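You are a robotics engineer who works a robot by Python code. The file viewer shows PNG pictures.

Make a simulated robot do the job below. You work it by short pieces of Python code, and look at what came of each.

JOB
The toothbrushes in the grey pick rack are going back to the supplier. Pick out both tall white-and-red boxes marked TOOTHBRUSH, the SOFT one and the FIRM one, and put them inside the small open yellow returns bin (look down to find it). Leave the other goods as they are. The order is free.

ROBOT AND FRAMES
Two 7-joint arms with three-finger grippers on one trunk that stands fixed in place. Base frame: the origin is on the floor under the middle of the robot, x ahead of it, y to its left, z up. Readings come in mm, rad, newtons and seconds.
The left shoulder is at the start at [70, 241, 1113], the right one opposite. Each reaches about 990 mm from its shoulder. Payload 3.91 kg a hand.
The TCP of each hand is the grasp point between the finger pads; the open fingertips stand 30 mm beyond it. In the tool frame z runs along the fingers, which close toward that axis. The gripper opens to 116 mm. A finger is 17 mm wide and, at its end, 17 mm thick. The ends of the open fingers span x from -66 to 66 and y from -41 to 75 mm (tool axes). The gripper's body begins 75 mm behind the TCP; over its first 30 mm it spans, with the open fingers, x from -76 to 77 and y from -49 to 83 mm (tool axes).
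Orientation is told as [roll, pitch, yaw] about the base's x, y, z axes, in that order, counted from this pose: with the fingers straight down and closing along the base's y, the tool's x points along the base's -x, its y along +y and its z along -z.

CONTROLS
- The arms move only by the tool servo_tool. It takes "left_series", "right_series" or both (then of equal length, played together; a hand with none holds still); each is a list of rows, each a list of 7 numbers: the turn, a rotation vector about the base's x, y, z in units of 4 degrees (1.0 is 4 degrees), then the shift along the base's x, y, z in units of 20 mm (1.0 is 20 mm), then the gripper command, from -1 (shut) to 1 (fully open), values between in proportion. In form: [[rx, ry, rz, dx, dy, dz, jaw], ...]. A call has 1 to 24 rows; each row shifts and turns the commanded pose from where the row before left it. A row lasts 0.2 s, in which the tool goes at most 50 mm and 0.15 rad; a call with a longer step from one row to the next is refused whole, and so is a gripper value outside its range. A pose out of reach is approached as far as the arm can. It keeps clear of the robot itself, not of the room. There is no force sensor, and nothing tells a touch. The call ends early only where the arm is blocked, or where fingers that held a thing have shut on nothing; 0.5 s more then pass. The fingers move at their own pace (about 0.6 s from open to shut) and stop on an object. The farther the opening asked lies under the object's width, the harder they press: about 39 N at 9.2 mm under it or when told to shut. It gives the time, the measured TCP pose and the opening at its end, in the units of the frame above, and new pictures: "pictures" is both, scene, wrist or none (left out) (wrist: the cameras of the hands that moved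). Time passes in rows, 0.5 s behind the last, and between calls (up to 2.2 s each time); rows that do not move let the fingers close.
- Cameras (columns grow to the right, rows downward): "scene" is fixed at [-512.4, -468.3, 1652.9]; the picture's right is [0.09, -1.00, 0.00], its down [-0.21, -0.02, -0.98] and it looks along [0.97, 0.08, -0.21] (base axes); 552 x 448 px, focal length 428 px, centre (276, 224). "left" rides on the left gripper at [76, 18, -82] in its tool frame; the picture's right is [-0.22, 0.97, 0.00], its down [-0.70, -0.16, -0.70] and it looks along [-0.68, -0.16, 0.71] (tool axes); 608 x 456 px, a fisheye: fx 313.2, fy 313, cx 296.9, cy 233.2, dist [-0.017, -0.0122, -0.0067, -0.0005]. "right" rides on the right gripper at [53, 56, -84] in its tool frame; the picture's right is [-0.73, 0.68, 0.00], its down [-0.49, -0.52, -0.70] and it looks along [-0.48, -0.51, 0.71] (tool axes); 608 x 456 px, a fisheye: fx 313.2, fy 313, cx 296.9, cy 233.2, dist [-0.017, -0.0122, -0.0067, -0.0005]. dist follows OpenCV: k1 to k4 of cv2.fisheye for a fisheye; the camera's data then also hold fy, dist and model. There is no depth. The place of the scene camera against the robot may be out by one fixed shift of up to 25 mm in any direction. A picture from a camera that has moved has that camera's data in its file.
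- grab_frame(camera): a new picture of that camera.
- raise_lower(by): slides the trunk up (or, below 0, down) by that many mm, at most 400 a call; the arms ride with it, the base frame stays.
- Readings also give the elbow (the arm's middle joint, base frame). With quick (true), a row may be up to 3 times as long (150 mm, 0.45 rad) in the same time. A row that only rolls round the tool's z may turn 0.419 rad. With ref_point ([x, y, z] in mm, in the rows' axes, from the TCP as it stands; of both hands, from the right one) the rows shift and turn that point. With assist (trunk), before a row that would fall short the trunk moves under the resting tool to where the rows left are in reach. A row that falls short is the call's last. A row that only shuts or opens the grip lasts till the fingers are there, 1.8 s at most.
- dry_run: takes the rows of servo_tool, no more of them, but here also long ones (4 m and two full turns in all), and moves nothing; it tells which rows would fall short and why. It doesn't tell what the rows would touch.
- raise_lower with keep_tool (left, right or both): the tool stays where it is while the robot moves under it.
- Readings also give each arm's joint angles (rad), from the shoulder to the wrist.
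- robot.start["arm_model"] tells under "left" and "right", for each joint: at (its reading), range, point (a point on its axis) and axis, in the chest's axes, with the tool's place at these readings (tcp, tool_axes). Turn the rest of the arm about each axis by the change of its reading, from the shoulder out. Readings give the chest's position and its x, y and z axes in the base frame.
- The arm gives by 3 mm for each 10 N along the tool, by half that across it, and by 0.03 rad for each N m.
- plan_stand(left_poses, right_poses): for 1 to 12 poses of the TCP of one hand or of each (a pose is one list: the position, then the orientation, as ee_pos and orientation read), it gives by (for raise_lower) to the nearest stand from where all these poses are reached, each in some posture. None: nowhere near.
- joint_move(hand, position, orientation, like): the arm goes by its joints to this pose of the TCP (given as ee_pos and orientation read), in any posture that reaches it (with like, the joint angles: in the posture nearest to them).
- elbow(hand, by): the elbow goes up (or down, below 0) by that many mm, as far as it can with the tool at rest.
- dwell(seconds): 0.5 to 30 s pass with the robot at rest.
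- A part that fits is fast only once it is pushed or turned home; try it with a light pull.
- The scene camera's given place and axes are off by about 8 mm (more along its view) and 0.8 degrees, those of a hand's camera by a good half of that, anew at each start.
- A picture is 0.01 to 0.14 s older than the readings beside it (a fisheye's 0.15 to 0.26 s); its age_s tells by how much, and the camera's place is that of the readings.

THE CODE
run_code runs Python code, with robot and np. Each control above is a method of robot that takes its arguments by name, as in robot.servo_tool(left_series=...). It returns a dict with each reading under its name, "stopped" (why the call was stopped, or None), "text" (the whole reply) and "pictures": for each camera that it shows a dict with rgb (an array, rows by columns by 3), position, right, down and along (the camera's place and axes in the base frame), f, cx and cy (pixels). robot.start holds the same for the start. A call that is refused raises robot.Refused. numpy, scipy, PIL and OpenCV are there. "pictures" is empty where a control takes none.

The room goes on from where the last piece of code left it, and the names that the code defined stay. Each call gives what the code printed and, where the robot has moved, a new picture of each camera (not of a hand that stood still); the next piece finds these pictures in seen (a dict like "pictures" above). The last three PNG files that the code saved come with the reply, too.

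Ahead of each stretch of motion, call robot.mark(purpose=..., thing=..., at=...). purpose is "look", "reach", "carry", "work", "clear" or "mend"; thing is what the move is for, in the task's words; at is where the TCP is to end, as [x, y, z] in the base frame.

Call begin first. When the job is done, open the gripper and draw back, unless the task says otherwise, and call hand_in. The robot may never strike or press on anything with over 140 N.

Request:
begin()

```text
The code runs in /workdir/runs/start0.
t: 0.0
left_ee_pos: [614.3, 241.0, 1401.1]
left_orientation: [0.002, 0.0, 0.0]
left_width: 115.9
left_joint angles: [2.63, 0.066, 0.215, 0.592, 1.068, -2.813, 1.321]
left_elbow: [280.9, 260.1, 1420.4]
right_ee_pos: [211.5, -664.4, 1280.2]
right_orientation: [0.002, 0.002, 0.0]
right_width: 115.7
right_joint angles: [2.709, 0.005, -1.669, 1.534, 1.103, -2.012, -0.979]
right_elbow: [224.8, -274.2, 1448.6]
trunk travel left (down, up): [-650.0, 190.0]
chest position: [3.1, -1.5, 1112.1]
chest axes: [[1.0, 0.0, -0.0031], [0.0, 1.0, 0.001], [0.0031, -0.001, 1.0]]
at 0 s; pictures: scene, right, left
```

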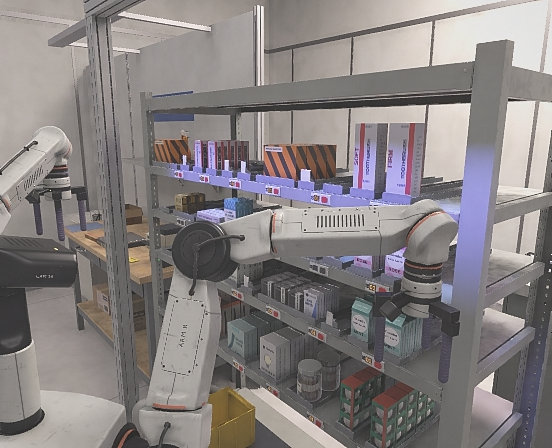

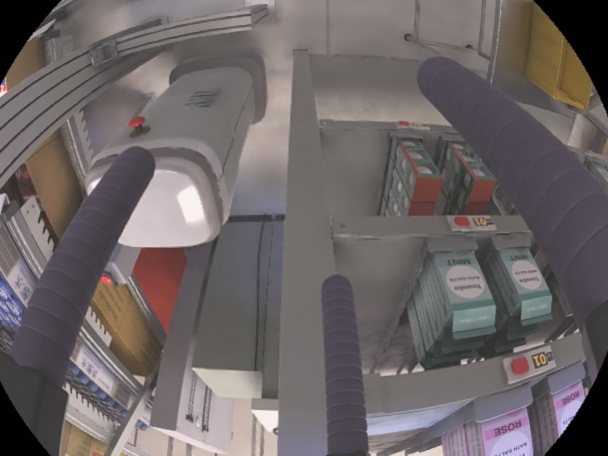

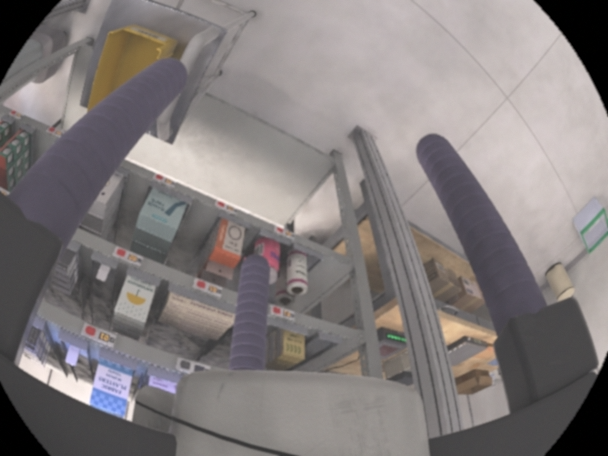

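```python
import numpy as np, cv2
from PIL import Image
s=robot.start
print(s.keys())
for k,v in s.items():
    if k not in('pictures','text'): print(k,v)
for c,p in s['pictures'].items():
    print(c,{k:v for k,v in p.items() if k!='rgb'})
def up(p,name,box=None,k=2):
    im=Image.fromarray(np.array(p['rgb']).astype(np.uint8))
    if box: im=im.crop(box)
    im=im.resize((int(im.width*k),int(im.height*k)),Image.BICUBIC); im.save(name)
P0=s['pictures']
up(P0['scene'],'a.png',k=2.5)
up(P0['right'],'b.png',k=2.2)
up(P0['left'],'c.png',k=2.2)
```

```text
dict_keys(['stopped', 'text', 't', 'left_ee_pos', 'left_orientation', 'left_width', 'left_joint angles', 'left_elbow', 'right_ee_pos', 'right_orientation', 'right_width', 'right_joint angles', 'right_elbow', 'trunk travel left (down, up)', 'chest position', 'chest axes', 'pictures', 'arm_model'])
stopped None
t 0.0
left_ee_pos [614.3, 241.0, 1401.1]
left_orientation [0.002, 0.0, 0.0]
left_width 115.9
left_joint angles [2.63, 0.066, 0.215, 0.592, 1.068, -2.813, 1.321]
left_elbow [280.9, 260.1, 1420.4]
right_ee_pos [211.5, -664.4, 1280.2]
right_orientation [0.002, 0.002, 0.0]
right_width 115.7
right_joint angles [2.709, 0.005, -1.669, 1.534, 1.103, -2.012, -0.979]
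right_elbow [224.8, -274.2, 1448.6]
trunk travel left (down, up) [-650.0, 190.0]
chest position [3.1, -1.5, 1112.1]
chest axes [[1.0, 0.0, -0.0031], [0.0, 1.0, 0.001], [0.0031, -0.001, 1.0]]
arm_model {'left': {'at': [2.62951, 0.06685, 0.21415, 0.59114, 1.06762, -2.81295, 1.32121], 'range': [[-1.15192, 2.96706], [-0.40143, 2.56563], [-2.56563, 2.56563], [0.03491, 2.51327], [-2.86234, 2.86234], [-2.86234, 2.86234], [-3.00197, 3.00197]], 'point': [[66.6, 166.2, 0.4], [66.6, 242.1, 0.3], [120.5, 249.6, 97.1], [274.5, 260.2, 307.7], [370.2, 259.4, 394.1], [604.3, 242.9, 517.4], [604.7, 242.8, 462.4]], 'axis': [[0.0, -1.0, 0.001], [-0.8733, 0.0005, 0.4873], [-0.4862, -0.0676, -0.8712], [0.1538, 0.9748, -0.1614], [-0.883, 0.0623, -0.4651], [-0.8422, -0.2134, 0.4951], [-0.0063, 0.0008, 1.0]], 'slides': [False, False, False, False, False, False, False], 'tcp': [605.8, 242.7, 292.4], 'tool_axes': [[-1.0, 0.0001, -0.0063], [0.0001, 1.0, -0.0008], [0.0063, -0.0008, -1.0]]}, 'right': {'at': [2.70823, 0.00524, -1.66888, 1.53414, 1.10305, -2.01184, -0.97826], 'range': [[-1.15192, 2.96706], [-0.40143, 2.56563], [-2.56563, 2.56563], [0.03491, 2.51327], [-2.86234, 2.86234], [-2.86234, 2.86234], [-3.00197, 3.00197]], 'point': [[66.6, -164.0, 0.7], [66.6, -239.9, 0.8], [112.9, -240.4, 101.7], [218.0, -273.9, 338.4], [222.2, -396.9, 376.7], [202.1, -660.6, 395.3], [202.4, -660.6, 340.3]], 'axis': [[0.0, -1.0, 0.001], [0.9088, -0.0004, -0.4172], [0.4172, -0.0043, 0.9088], [0.9043, -0.0983, -0.4155], [-0.0757, -0.9946, 0.0704], [-0.7157, -0.484, -0.5035], [0.0052, -0.0008, -1.0]], 'slides': [False, False, False, False, False, False, False], 'tcp': [203.3, -660.8, 170.3], 'tool_axes': [[-1.0, -0.0001, -0.0052], [-0.0001, 1.0, -0.0008], [0.0052, -0.0008, -1.0]]}}
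scene {'position': array([-512.4, -468.3, 1652.9]), 'right': array([ 0.0863, -0.9963,  0.    ]), 'down': array([-0.2088, -0.0181, -0.9778]), 'along': array([ 0.9741,  0.0844, -0.2096]), 'f': 428.3, 'cx': 276.0, 'cy': 224.0, 'age_s': 0.088}
right {'position': array([ 158.5, -608.2, 1364.3]), 'right': array([ 7.321e-01,  6.812e-01, -7.000e-04]), 'down': array([ 0.4881, -0.524 ,  0.698 ]), 'along': array([ 0.4751, -0.5113, -0.7161]), 'f': 313.2, 'cx': 296.9, 'cy': 233.2, 'fy': 313.0, 'dist': array([-0.017 , -0.0122, -0.0067, -0.0005]), 'model': 'fisheye', 'age_s': 0.226}
left {'position': array([ 537.9,  256.4, 1483.9]), 'right': array([0.2258, 0.9742, 0.001 ]), 'down': array([ 0.6953, -0.1619,  0.7002]), 'along': array([ 0.6823, -0.1574, -0.714 ]), 'f': 313.2, 'cx': 296.9, 'cy': 233.2, 'fy': 313.0, 'dist': array([-0.017 , -0.0122, -0.0067, -0.0005]), 'model': 'fisheye', 'age_s': 0.217}
at 0 s; pictures: a.png, b.png, c.png
```

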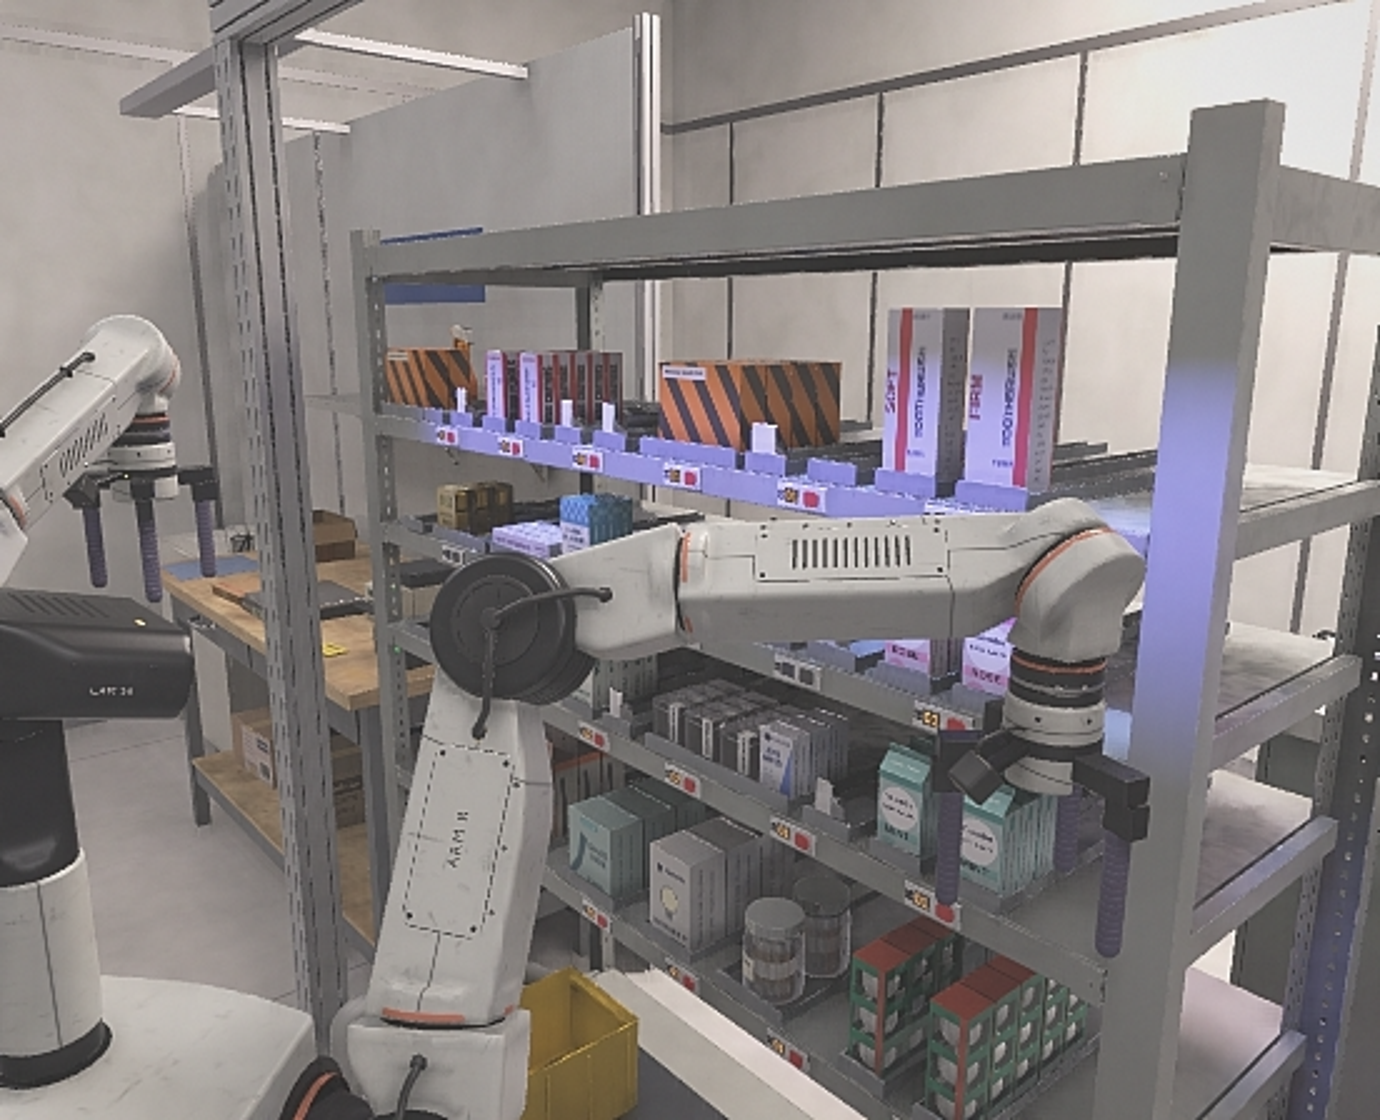

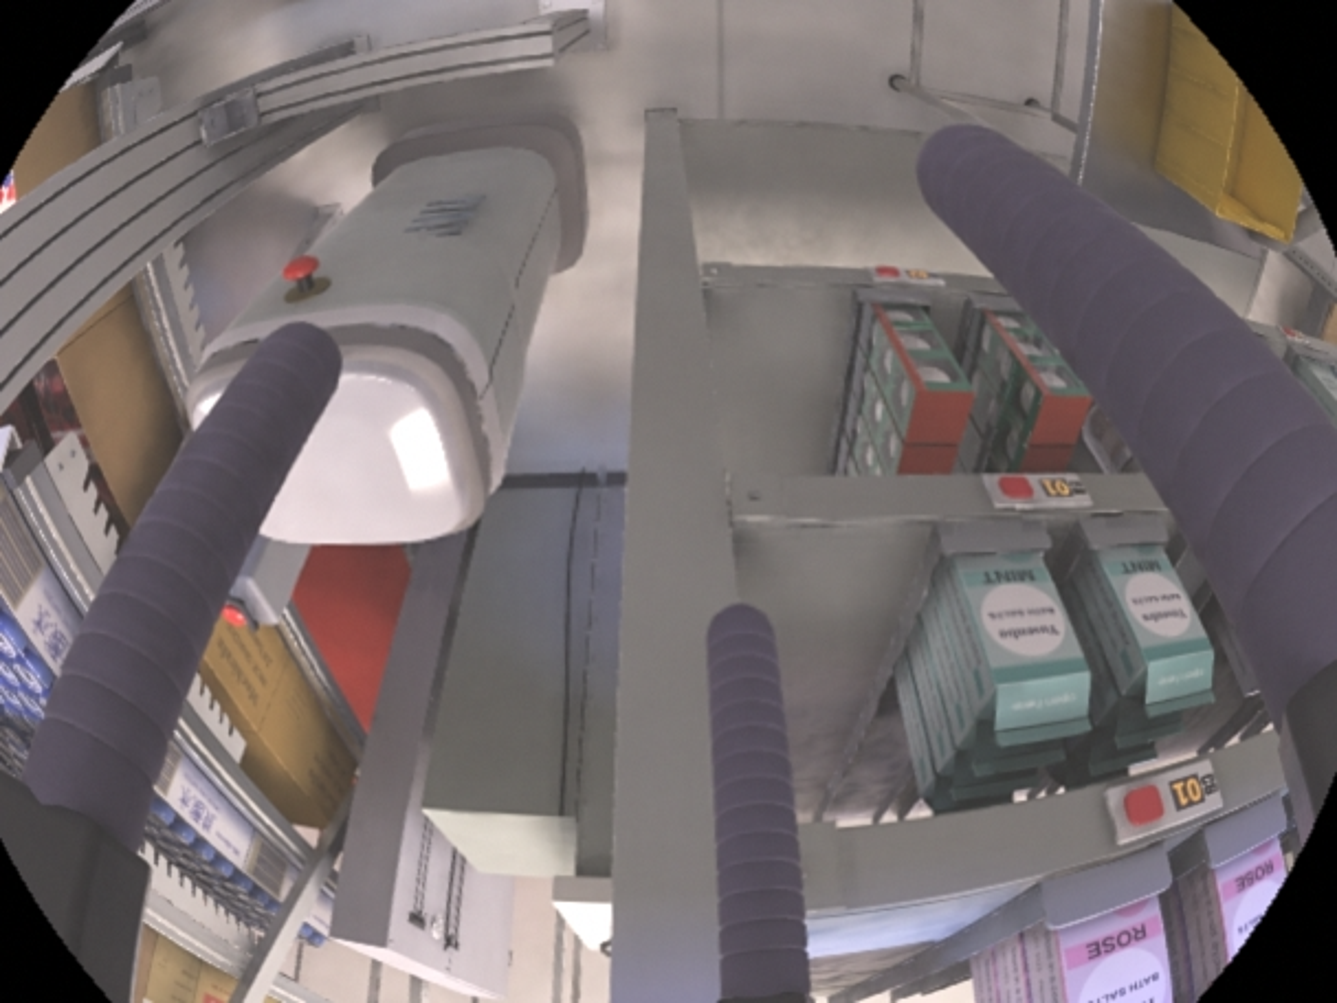

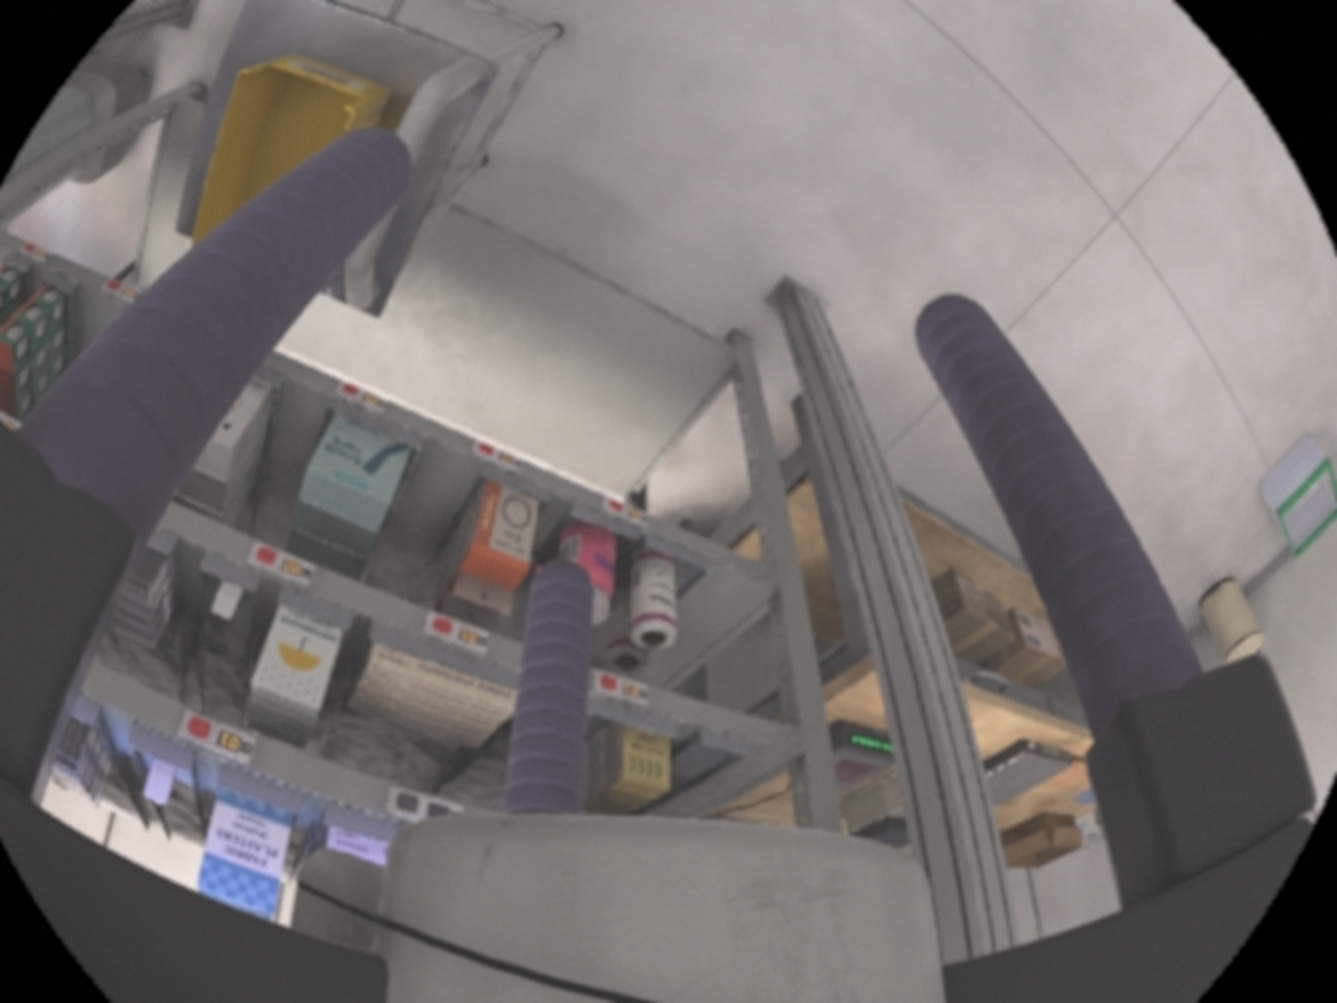

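```python
from PIL import ImageDraw
from scipy.spatial.transform import Rotation as Rot
def ray(p,u,v):
    if p.get('model')=='fisheye':
        K=np.array([[p['f'],0,p['cx']],[0,p['fy'],p['cy']],[0,0,1]])
        xd=(u-p['cx'])/p['f']; yd=(v-p['cy'])/p['fy']; td=np.hypot(xd,yd); k=p['dist']
        t=td
        for i in range(50):
            t2=t*t; t=td/(1+k[0]*t2+k[1]*t2**2+k[2]*t2**3+k[3]*t2**4)
        d=np.array([np.sin(t)*xd/max(td,1e-9),np.sin(t)*yd/max(td,1e-9),np.cos(t)])
    else:
        d=np.array([(u-p['cx'])/p['f'],(v-p['cy'])/p['f'],1])
    w=d[0]*np.array(p['right'])+d[1]*np.array(p['down'])+d[2]*np.array(p['along'])
    return np.array(p['position'],float),w/np.linalg.norm(w)
def proj(p,X):
    X=np.asarray(X,float); D=X-np.array(p['position'])
    x=D@np.array(p['right']);y=D@np.array(p['down']);z=D@np.array(p['along'])
    if p.get('model')=='fisheye':
        r=np.hypot(x,y);t=np.arctan2(r,z);k=p['dist'];t2=t*t
        td=t*(1+k[0]*t2+k[1]*t2**2+k[2]*t2**3+k[3]*t2**4)
        td=np.where(t>1.35,10,td)
        return np.stack([p['cx']+p['f']*td*x/np.maximum(r,1e-9),p['cy']+p['fy']*td*y/np.maximum(r,1e-9)],-1)
    return np.stack([p['cx']+p['f']*x/z,p['cy']+p['f']*y/z],-1)
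def tri(*obs):
    A=np.zeros((3,3));b=np.zeros(3);rs=[ray(*o) for o in obs]
    for o,d in rs:
        M=np.eye(3)-np.outer(d,d);A+=M;b+=M@o
    X=np.linalg.solve(A,b)
    return X.round(1),[round(float(np.linalg.norm(np.cross(X-o,d))),1) for o,d in rs]
def onz(p,u,v,z):
    o,d=ray(p,u,v);return o+d*(z-o[2])/d[2]
def onplane(p,u,v,p0,n):
    o,d=ray(p,u,v);n=np.array(n);return o+d*((np.array(p0)-o)@n)/(d@n)
def crop(p,name,box,k=6,step=10,pts=None,lines=None):
    im=Image.fromarray(np.array(p['rgb']).astype(np.uint8)).crop(box)
    im=im.resize((int(im.width*k),int(im.height*k)),Image.BICUBIC);d=ImageDraw.Draw(im)
    for x in range((box[0]//step+1)*step,box[2],step):
        d.line([((x-box[0])*k,0),((x-box[0])*k,10)],fill=(255,255,0));d.text(((x-box[0])*k+2,10),str(x),fill=(255,255,0))
        for y in range((box[1]//step+1)*step,box[3],step):
            d.point([((x-box[0])*k,(y-box[1])*k)],fill=(255,255,0))
    for y in range((box[1]//step+1)*step,box[3],step):
        d.line([(0,(y-box[1])*k),(10,(y-box[1])*k)],fill=(255,255,0));d.text((12,(y-box[1])*k-4),str(y),fill=(255,255,0))
    f=lambda X:tuple((proj(p,X)-np.array(box[:2]))*k)
    if pts is not None:
        for X in pts:
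            a=f(X);d.ellipse([a[0]-3,a[1]-3,a[0]+3,a[1]+3],outline=(0,255,0))
    if lines is not None:
        for A,B in lines:
            A=np.array(A,float);B=np.array(B,float)
            d.line([f(A+(B-A)*t) for t in np.linspace(0,1,15)],fill=(0,255,0))
    im.save(name)
crop(P0['scene'],'a.png',(320,105,460,225),k=9)
crop(P0['scene'],'b.png',(280,240,490,448),k=6)
crop(P0['right'],'c.png',(380,100,608,456),k=3.6,step=20)
```

```text
at 0 s; pictures: a.png, b.png, c.png
```

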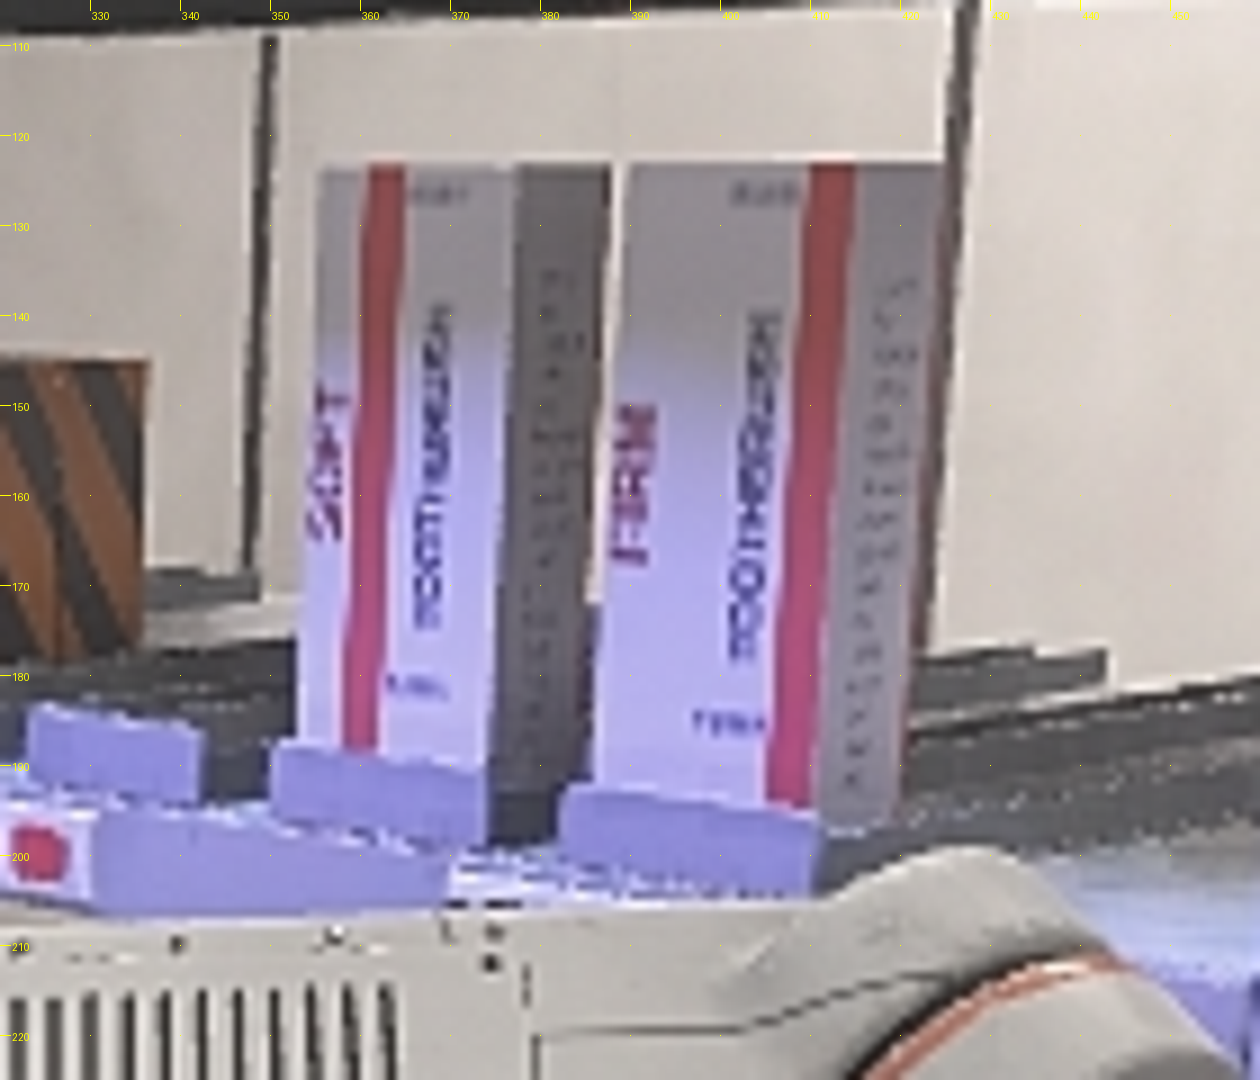

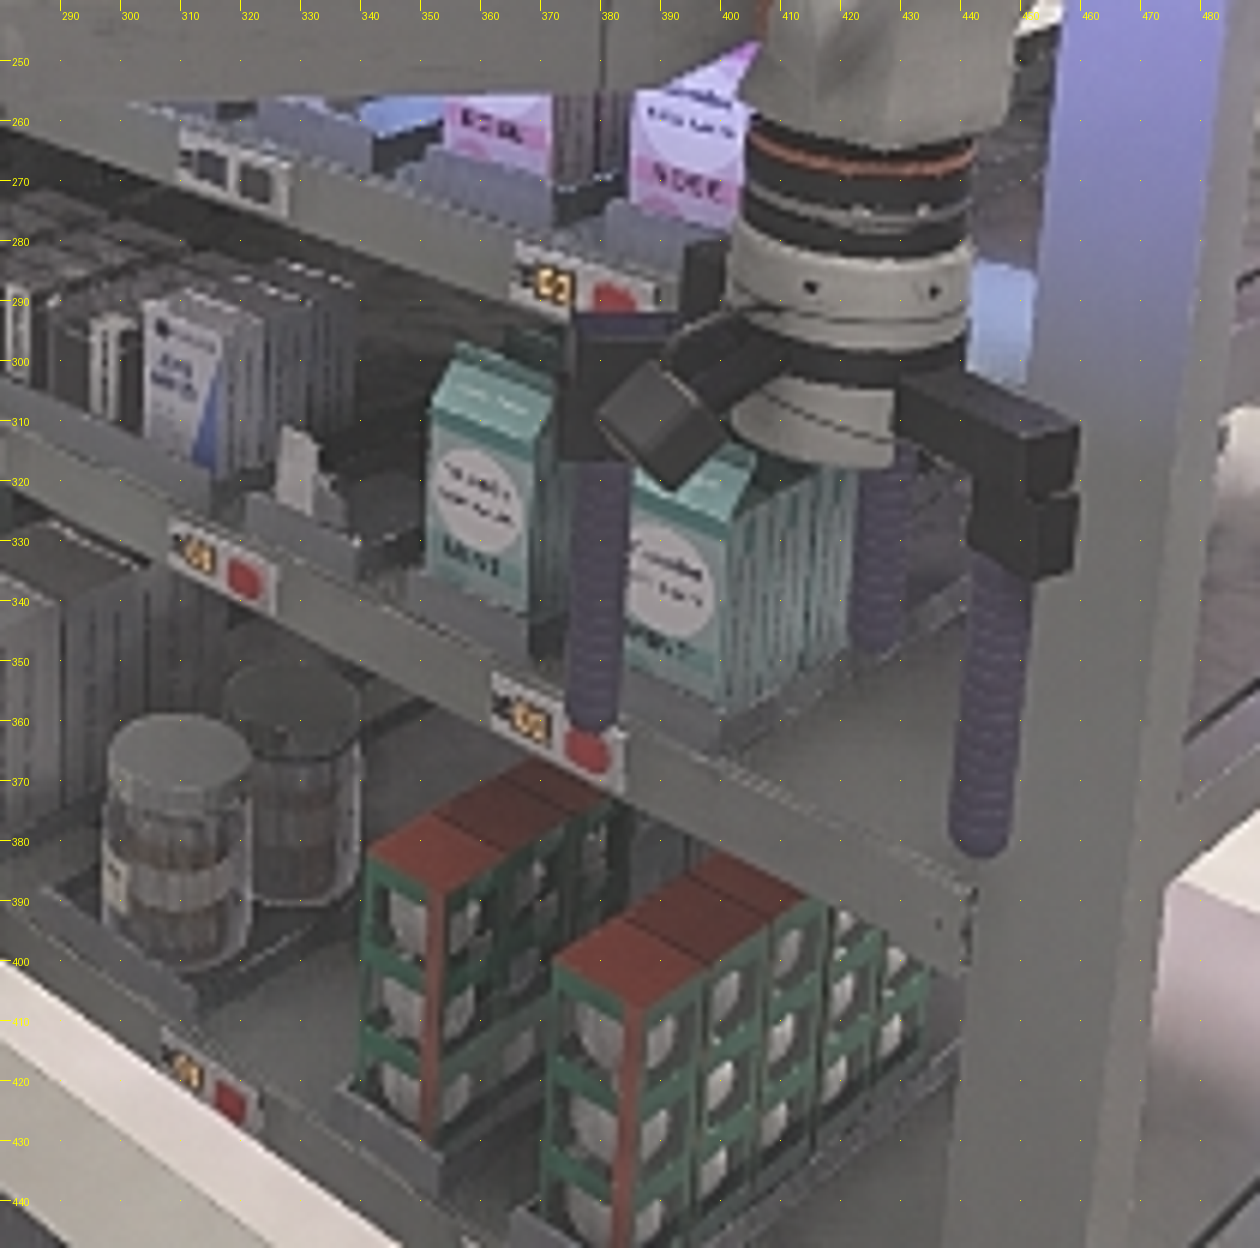

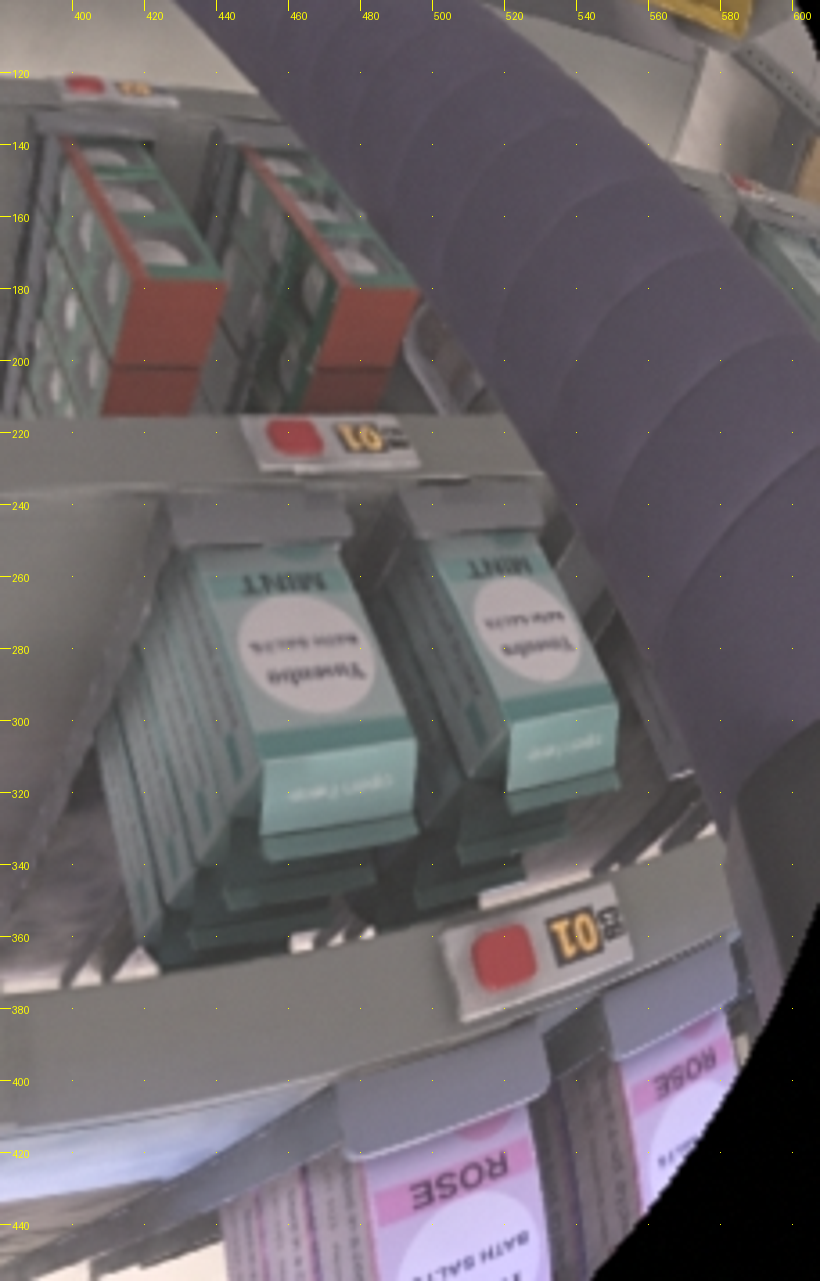

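```python
S,R,L=P0['scene'],P0['right'],P0['left']
for n,a,b in [('btn3',(382.3,290),(520,366)),('btn2',(378,365),(462,221)),('golfA fr',(385.5,408),(418,177.5)),('golfA fl',(372,400.5),(443,178)),('golfB fr',(353,388.5),(475,179.5)),('golfB fl',(341,381.5),(496,180)),('mint2 tl',(351.5,307.5),(551,295)),('mint2 tr',(369,313),(521.5,300)),('mint2 c',(360,323.5),(526.5,274.5))]:
    print(n,tri((S,*a),(R,*b)))
crop(S,'a.png',(130,240,340,448),k=6)
crop(L,'b.png',(0,0,280,200),k=5,step=20)
crop(L,'c.png',(0,140,400,456),k=3.5,step=20)
```

```text
btn3 (array([ 411.3, -630.8, 1309. ]), [4.0, 4.0])
btn2 (array([ 513.6, -644.1, 1064. ]), [0.2, 0.2])
golfA fr (array([ 486.1, -667.4,  958.9]), [2.9, 2.9])
golfA fl (array([ 523.9, -636.5,  952.9]), [1.0, 1.0])
golfB fr (array([ 567.2, -589.8,  957.7]), [0.9, 0.9])
golfB fl (array([ 594.6, -556.9,  961.5]), [0.9, 0.9])
mint2 tl (array([ 556.4, -576.7, 1209.4]), [7.1, 7.1])
mint2 tr (array([ 523.8, -616.9, 1207.7]), [5.0, 5.0])
mint2 c (array([ 558.7, -598.1, 1163.3]), [6.1, 6.1])
at 0 s; pictures: a.png, b.png, c.png
```

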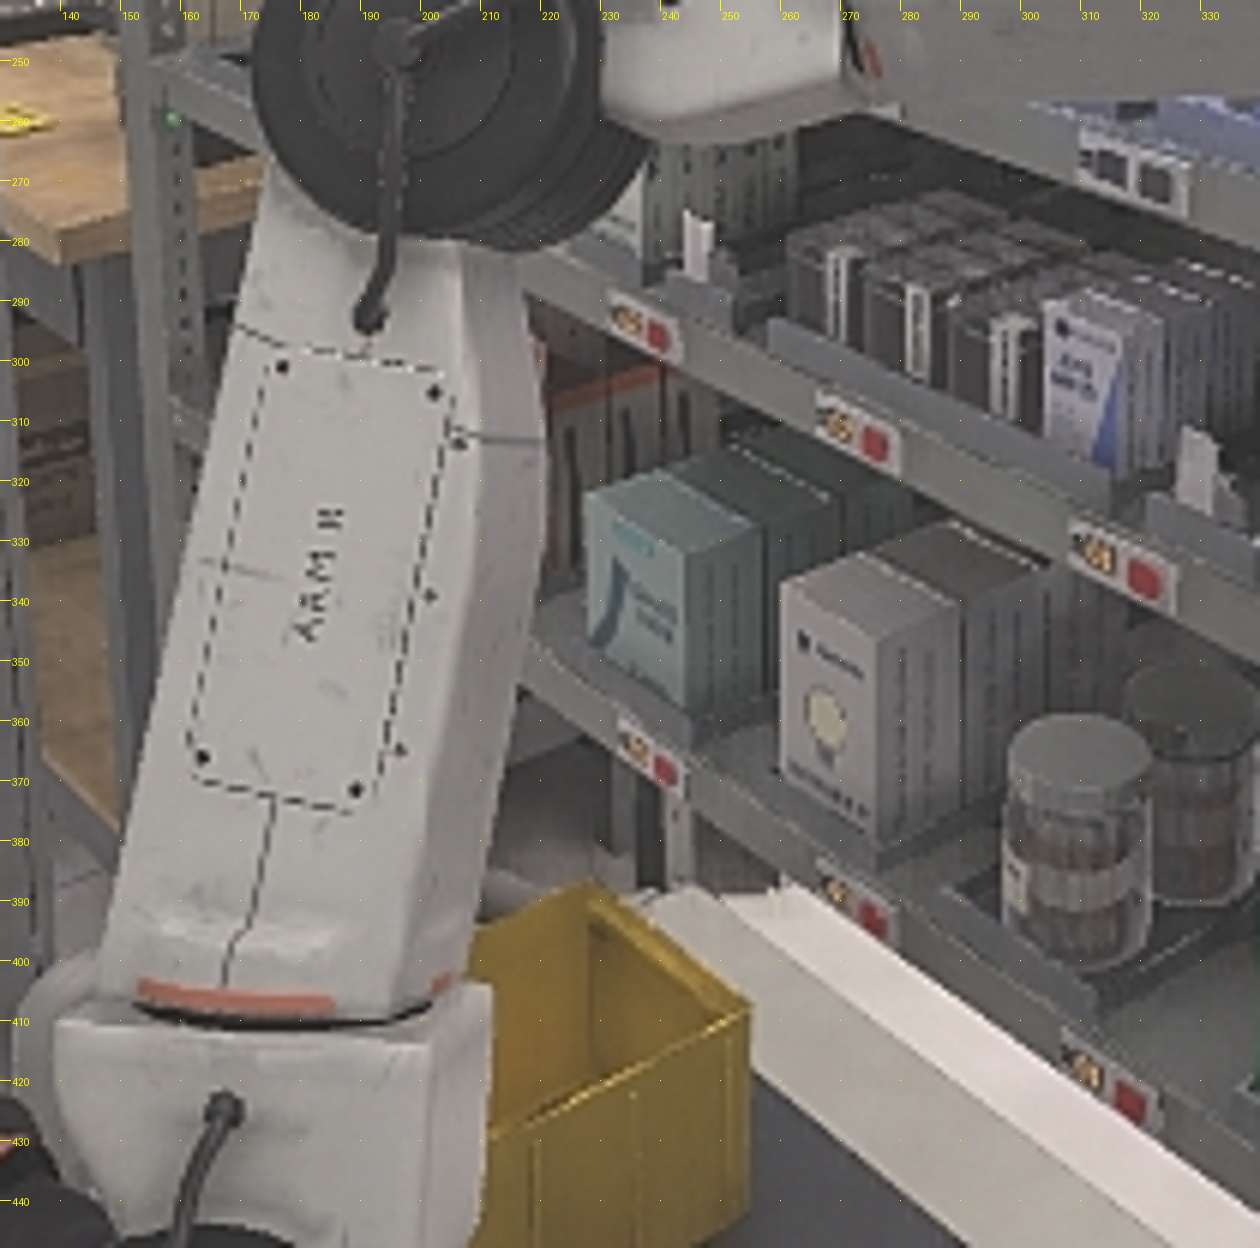

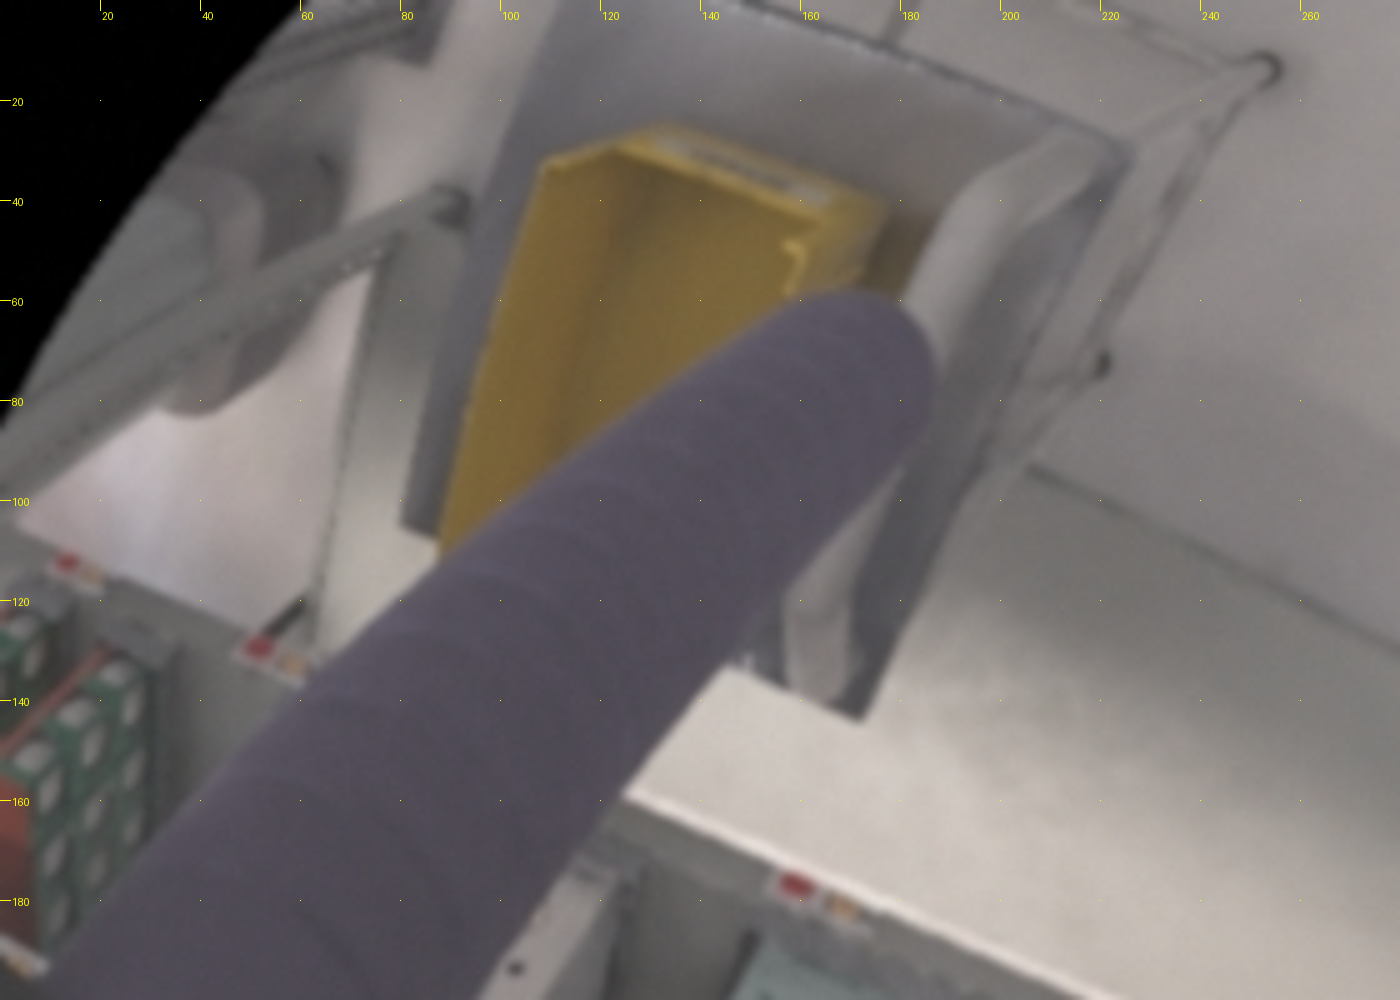

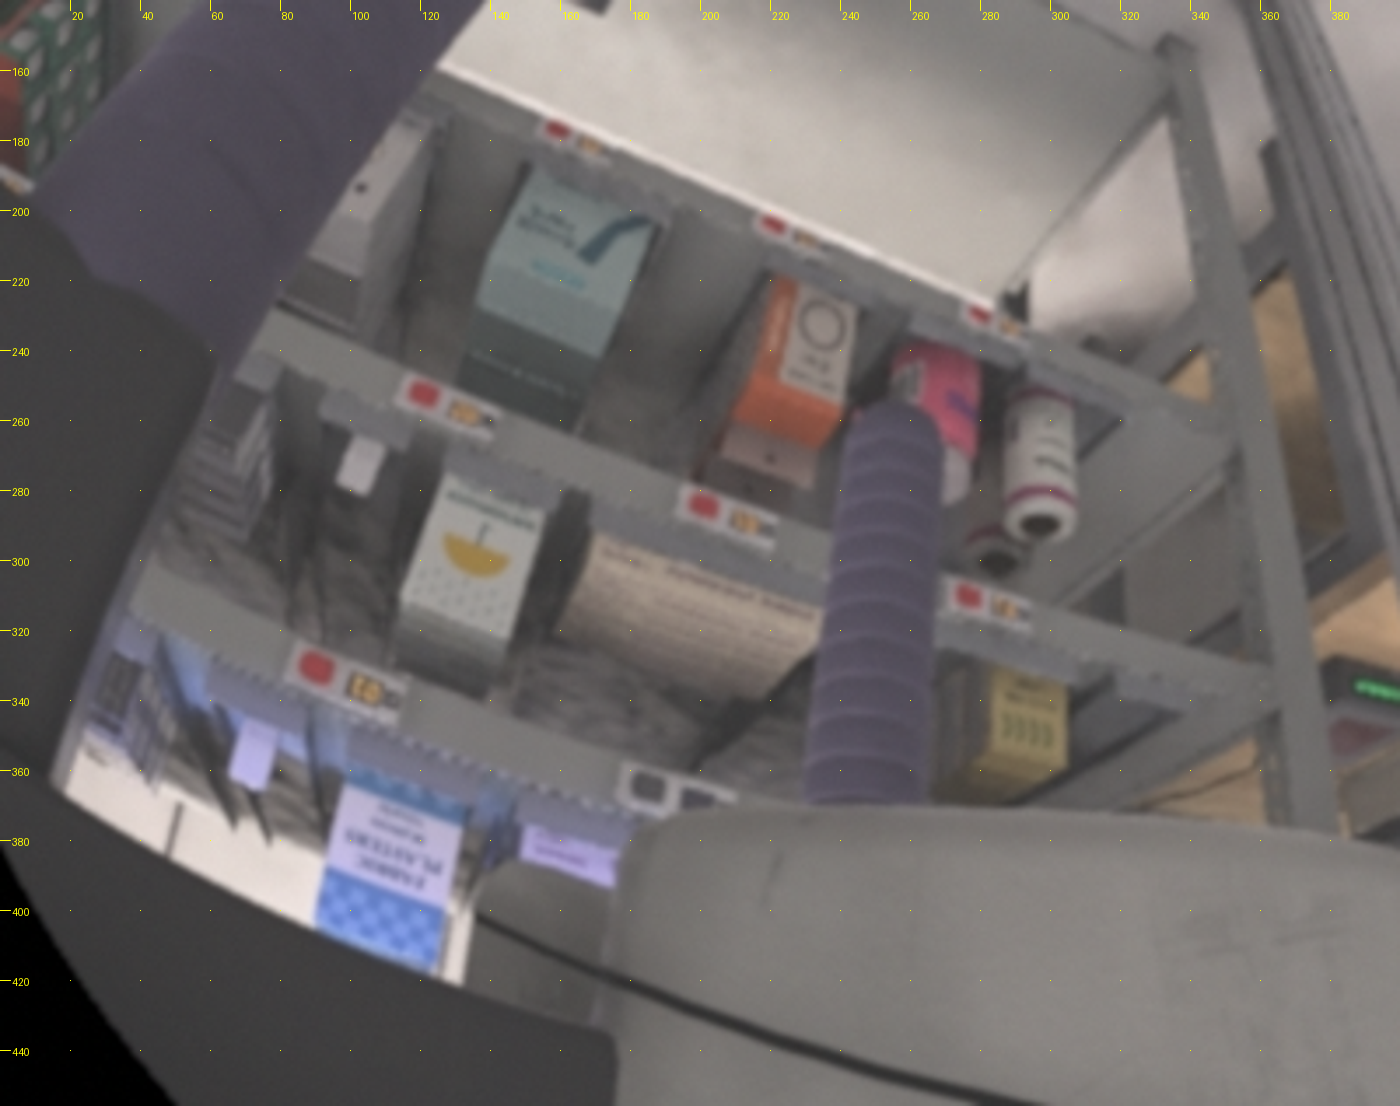

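```python
for n,o in [('b1 d',[(S,241,368.5),(L,159,177)]),('b1 d3',[(S,241,368.5),(L,159,177),(R,586.5,151)]),('b2 d',[(S,239.5,295.7),(L,121,252.5)]),('b1 b',[(S,318.3,423.5),(L,52,129.5)]),('b1 a',[(R,404,123.5),(L,13.5,112.5)]),
 ('teal tr',[(S,243.5,331),(L,138,216)]),('teal tl',[(S,227.5,321.5),(L,177,230.5)]),('bulb dot',[(S,264,346.5),(L,103,193.7)])]:
    print(n,tri(*o))
print('post foot R',onz(R,301,51,0),'post foot L',onz(L,334,152,0))
print('alu foot L',onz(L,358,132,0),'alu foot R',onz(R,262,12,0))
print('cart feet',onz(L,253,14,0),onz(L,220,72.5,0),onz(R,408,37,0),onz(R,469,46,0))
crop(R,'a.png',(380,0,608,160),k=6,step=10)
crop(S,'b.png',(130,80,350,240),k=6)
```

```text
b1 d (array([ 888.1, -217.1,  807.7]), [2.6, 2.6])
b1 d3 (array([ 888.9, -216.4,  811.9]), [3.0, 5.5, 6.6])
b2 d (array([ 890.7, -216.5, 1087.8]), [3.0, 3.0])
b1 b (array([ 614.7, -495.6,  803.9]), [2.2, 2.2])
b1 a (array([ 477.2, -638.7,  801.5]), [2.5, 2.5])
teal tr (array([ 897.4, -228.9,  953.9]), [0.1, 0.1])
teal tl (array([ 974.1, -153.7,  949.6]), [2.6, 2.6])
bulb dot (array([ 818.5, -310.3,  936. ]), [3.0, 3.0])
post foot R [ 345.38421603 -784.9290807     0.        ] post foot L [1401.18239833  264.07911429    0.        ]
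alu foot L [1304.32806492  409.06867014    0.        ] alu foot R [ 103.81971451 -758.97438811    0.        ]
cart feet [583.46825321  47.38292454   0.        ] [ 821.60724259 -185.87855894    0.        ] [ 610.58039936 -394.6089697     0.        ] [ 824.35653036 -168.26341028    0.        ]
at 0 s; pictures: a.png, b.png
```

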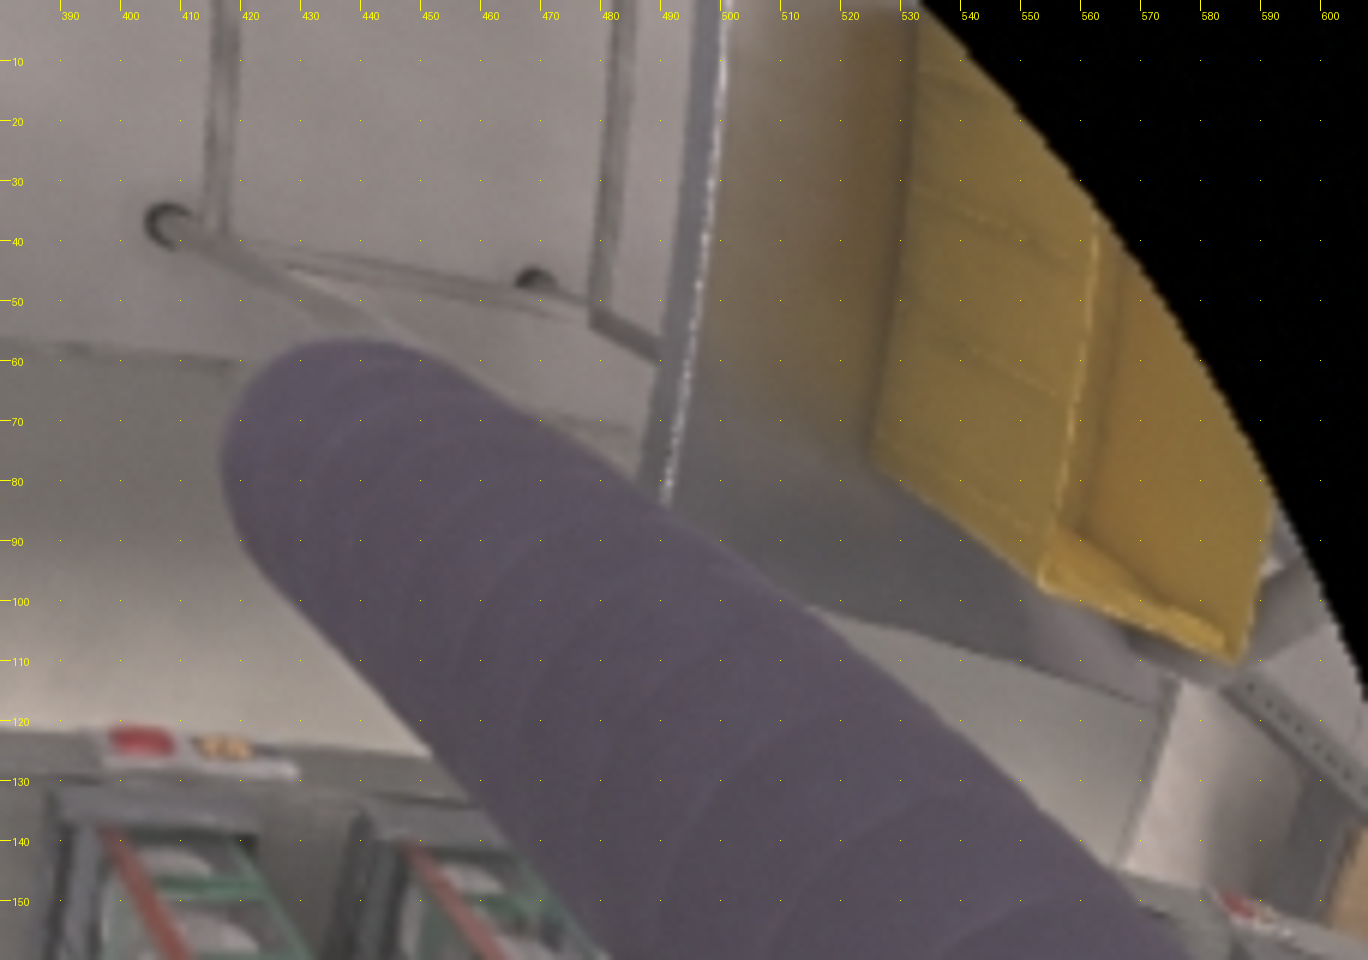

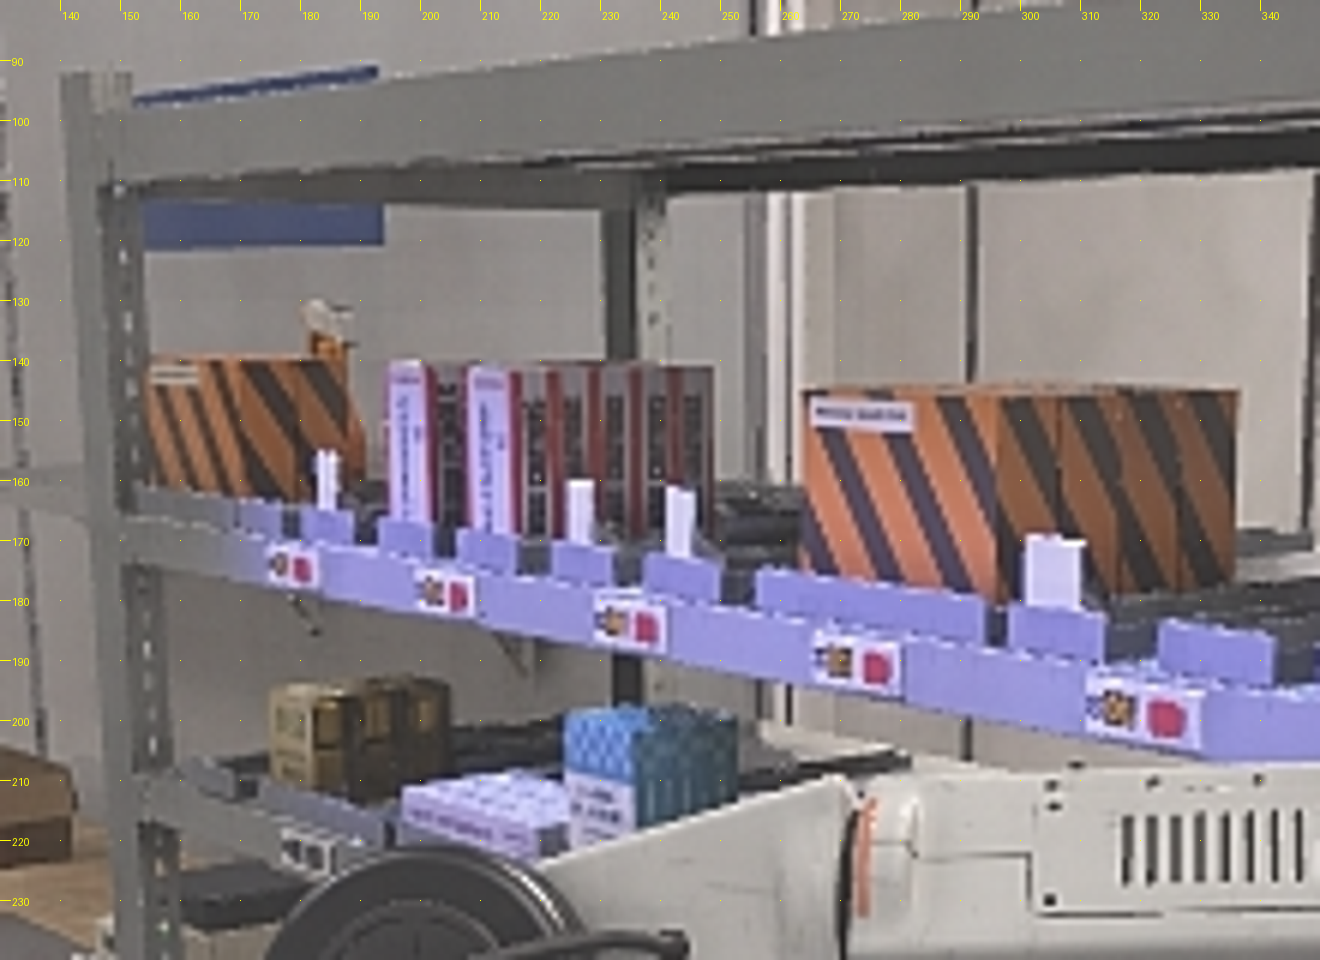

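```python
th=np.radians(45.5)
U=np.array([np.cos(th),np.sin(th),0]);N=np.array([np.sin(th),-np.cos(th),0]);Z=np.array([0,0,1.])
def rk(X): X=np.array(X,float);return np.array([X@N,X@U,X[2]]).round(1)   # n (into rack), u (left), z
def bs(n,u,z): return n*N+u*U+z*Z
for X in [(888.1,-217.1,807.7),(614.7,-495.6,803.9),(477.2,-638.7,801.5),(897.4,-228.9,953.9),(974.1,-153.7,949.6),(818.5,-310.3,936),(345,-785,0),(1401,264,0),(104,-759,0),(1304,409,0),s['right_ee_pos'],s['left_ee_pos'],s['right_elbow'],(70,-241,1113),(70,241,1113)]: print(X,rk(X))
def onn(p,u,v,n): return rk(onplane(p,u,v,n*N,N))
for nm,a in [('btn',(324.3,199.7)),('btn',(276,191)),('btn',(237.5,184.3)),('btn',(206.3,179)),('btn',(180.3,174.7)),('btn3',(382.3,290)),('btn2',(378,365))]: print(nm,onn(S,*a,786))
print('R btn3',onn(R,520,366,786),onn(R,462,221,786))
for nm,a in [('soft tl',(355.5,123.5)),('soft tr',(377.3,123.3)),('soft bl',(352.7,187)),('soft br',(374.5,190)),('firm tl',(389.8,123)),('firm tr',(415,123)),('firm bl',(386,192)),('firm br',(410,195))]: print(nm,onn(S,*a,805))
for nm,a in [('lip',(350.5,187.3)),('lip',(374,190.5)),('lipb',(350,195.5)),('lip',(382.5,192)),('lip',(411,195.5)),('roof',(350,97.5)),('roof',(470,90)),('rooftop',(470,62)),('post',(476,43)),('post',(504,40))]: print(nm,onn(S,*a,797))
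print('bin')
for n,o in [('far right top',[(S,255,407.5),(R,553.5,98)]),('far left top',[(S,228.5,386.5),(R,587,111)]),('far right bot',[(S,254.5,442),(R,525,77.5)])]:
    X,e=tri(*o);print(n,X,e,rk(X))
```

```text
(888.1, -217.1, 807.7) [785.6 467.6 807.7]
(614.7, -495.6, 803.9) [785.8  77.4 803.9]
(477.2, -638.7, 801.5) [ 788.  -121.1  801.5]
(897.4, -228.9, 953.9) [800.5 465.7 953.9]
(974.1, -153.7, 949.6) [802.5 573.1 949.6]
(818.5, -310.3, 936) [801.3 352.4 936. ]
(345, -785, 0) [ 796.3 -318.1    0. ]
(1401, 264, 0) [ 814.2 1170.3    0. ]
(104, -759, 0) [ 606.2 -468.5    0. ]
(1304, 409, 0) [ 643.4 1205.7    0. ]
[211.5, -664.4, 1280.2] [ 616.5 -325.6 1280.2]
[614.3, 241.0, 1401.1] [ 269.2  602.5 1401.1]
[224.8, -274.2, 1448.6] [ 352.5  -38.  1448.6]
(70, -241, 1113) [ 218.8 -122.8 1113. ]
(70, 241, 1113) [-119.  221. 1113.]
btn [ 786.    73.2 1478.9]
btn [ 786.   269.1 1481.8]
btn [ 786.   465.4 1484. ]
btn [ 786.   660.7 1485.7]
btn [ 786.   856.7 1487. ]
btn3 [ 786.  -122.2 1283.6]
btn2 [ 786.  -121.7 1085.9]
R btn3 [ 786.  -126.  1297.5] [ 786.  -124.7 1098.3]
soft tl [ 805.    -6.1 1673.6]
soft tr [ 805.   -70.3 1673.1]
soft bl [ 805.    -4.8 1518.4]
soft br [ 805.   -71.5 1517.5]
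firm tl [ 805.  -104.5 1673.2]
firm tr [ 805.  -168.6 1672.2]
firm bl [ 805.  -104.4 1516.1]
firm br [ 805.  -168.  1516.1]
lip [ 797.    -4.4 1518.2]
lip [ 797.   -76.1 1517.5]
lipb [ 797.    -3.8 1497.5]
lip [ 797.  -100.3 1516.4]
lip [ 797.  -175.5 1516.5]
roof [ 797.     7.2 1734.8]
roof [ 797.  -286.6 1731.5]
rooftop [ 797.  -281.7 1782.5]
post [ 797.  -289.8 1815. ]
post [ 797.  -339.9 1812.7]
bin
far right top [ 633.4 -303.5  837.9] [2.9, 2.9] [664.5 227.5 837.9]
far left top [ 728.5 -203.2  844.8] [5.2, 5.2] [662.  365.7 844.8]
far right bot [ 631.3 -301.3  718. ] [2.0, 2.0] [661.5 227.6 718. ]
at 0 s; pictures: none, as the robot has not moved
```

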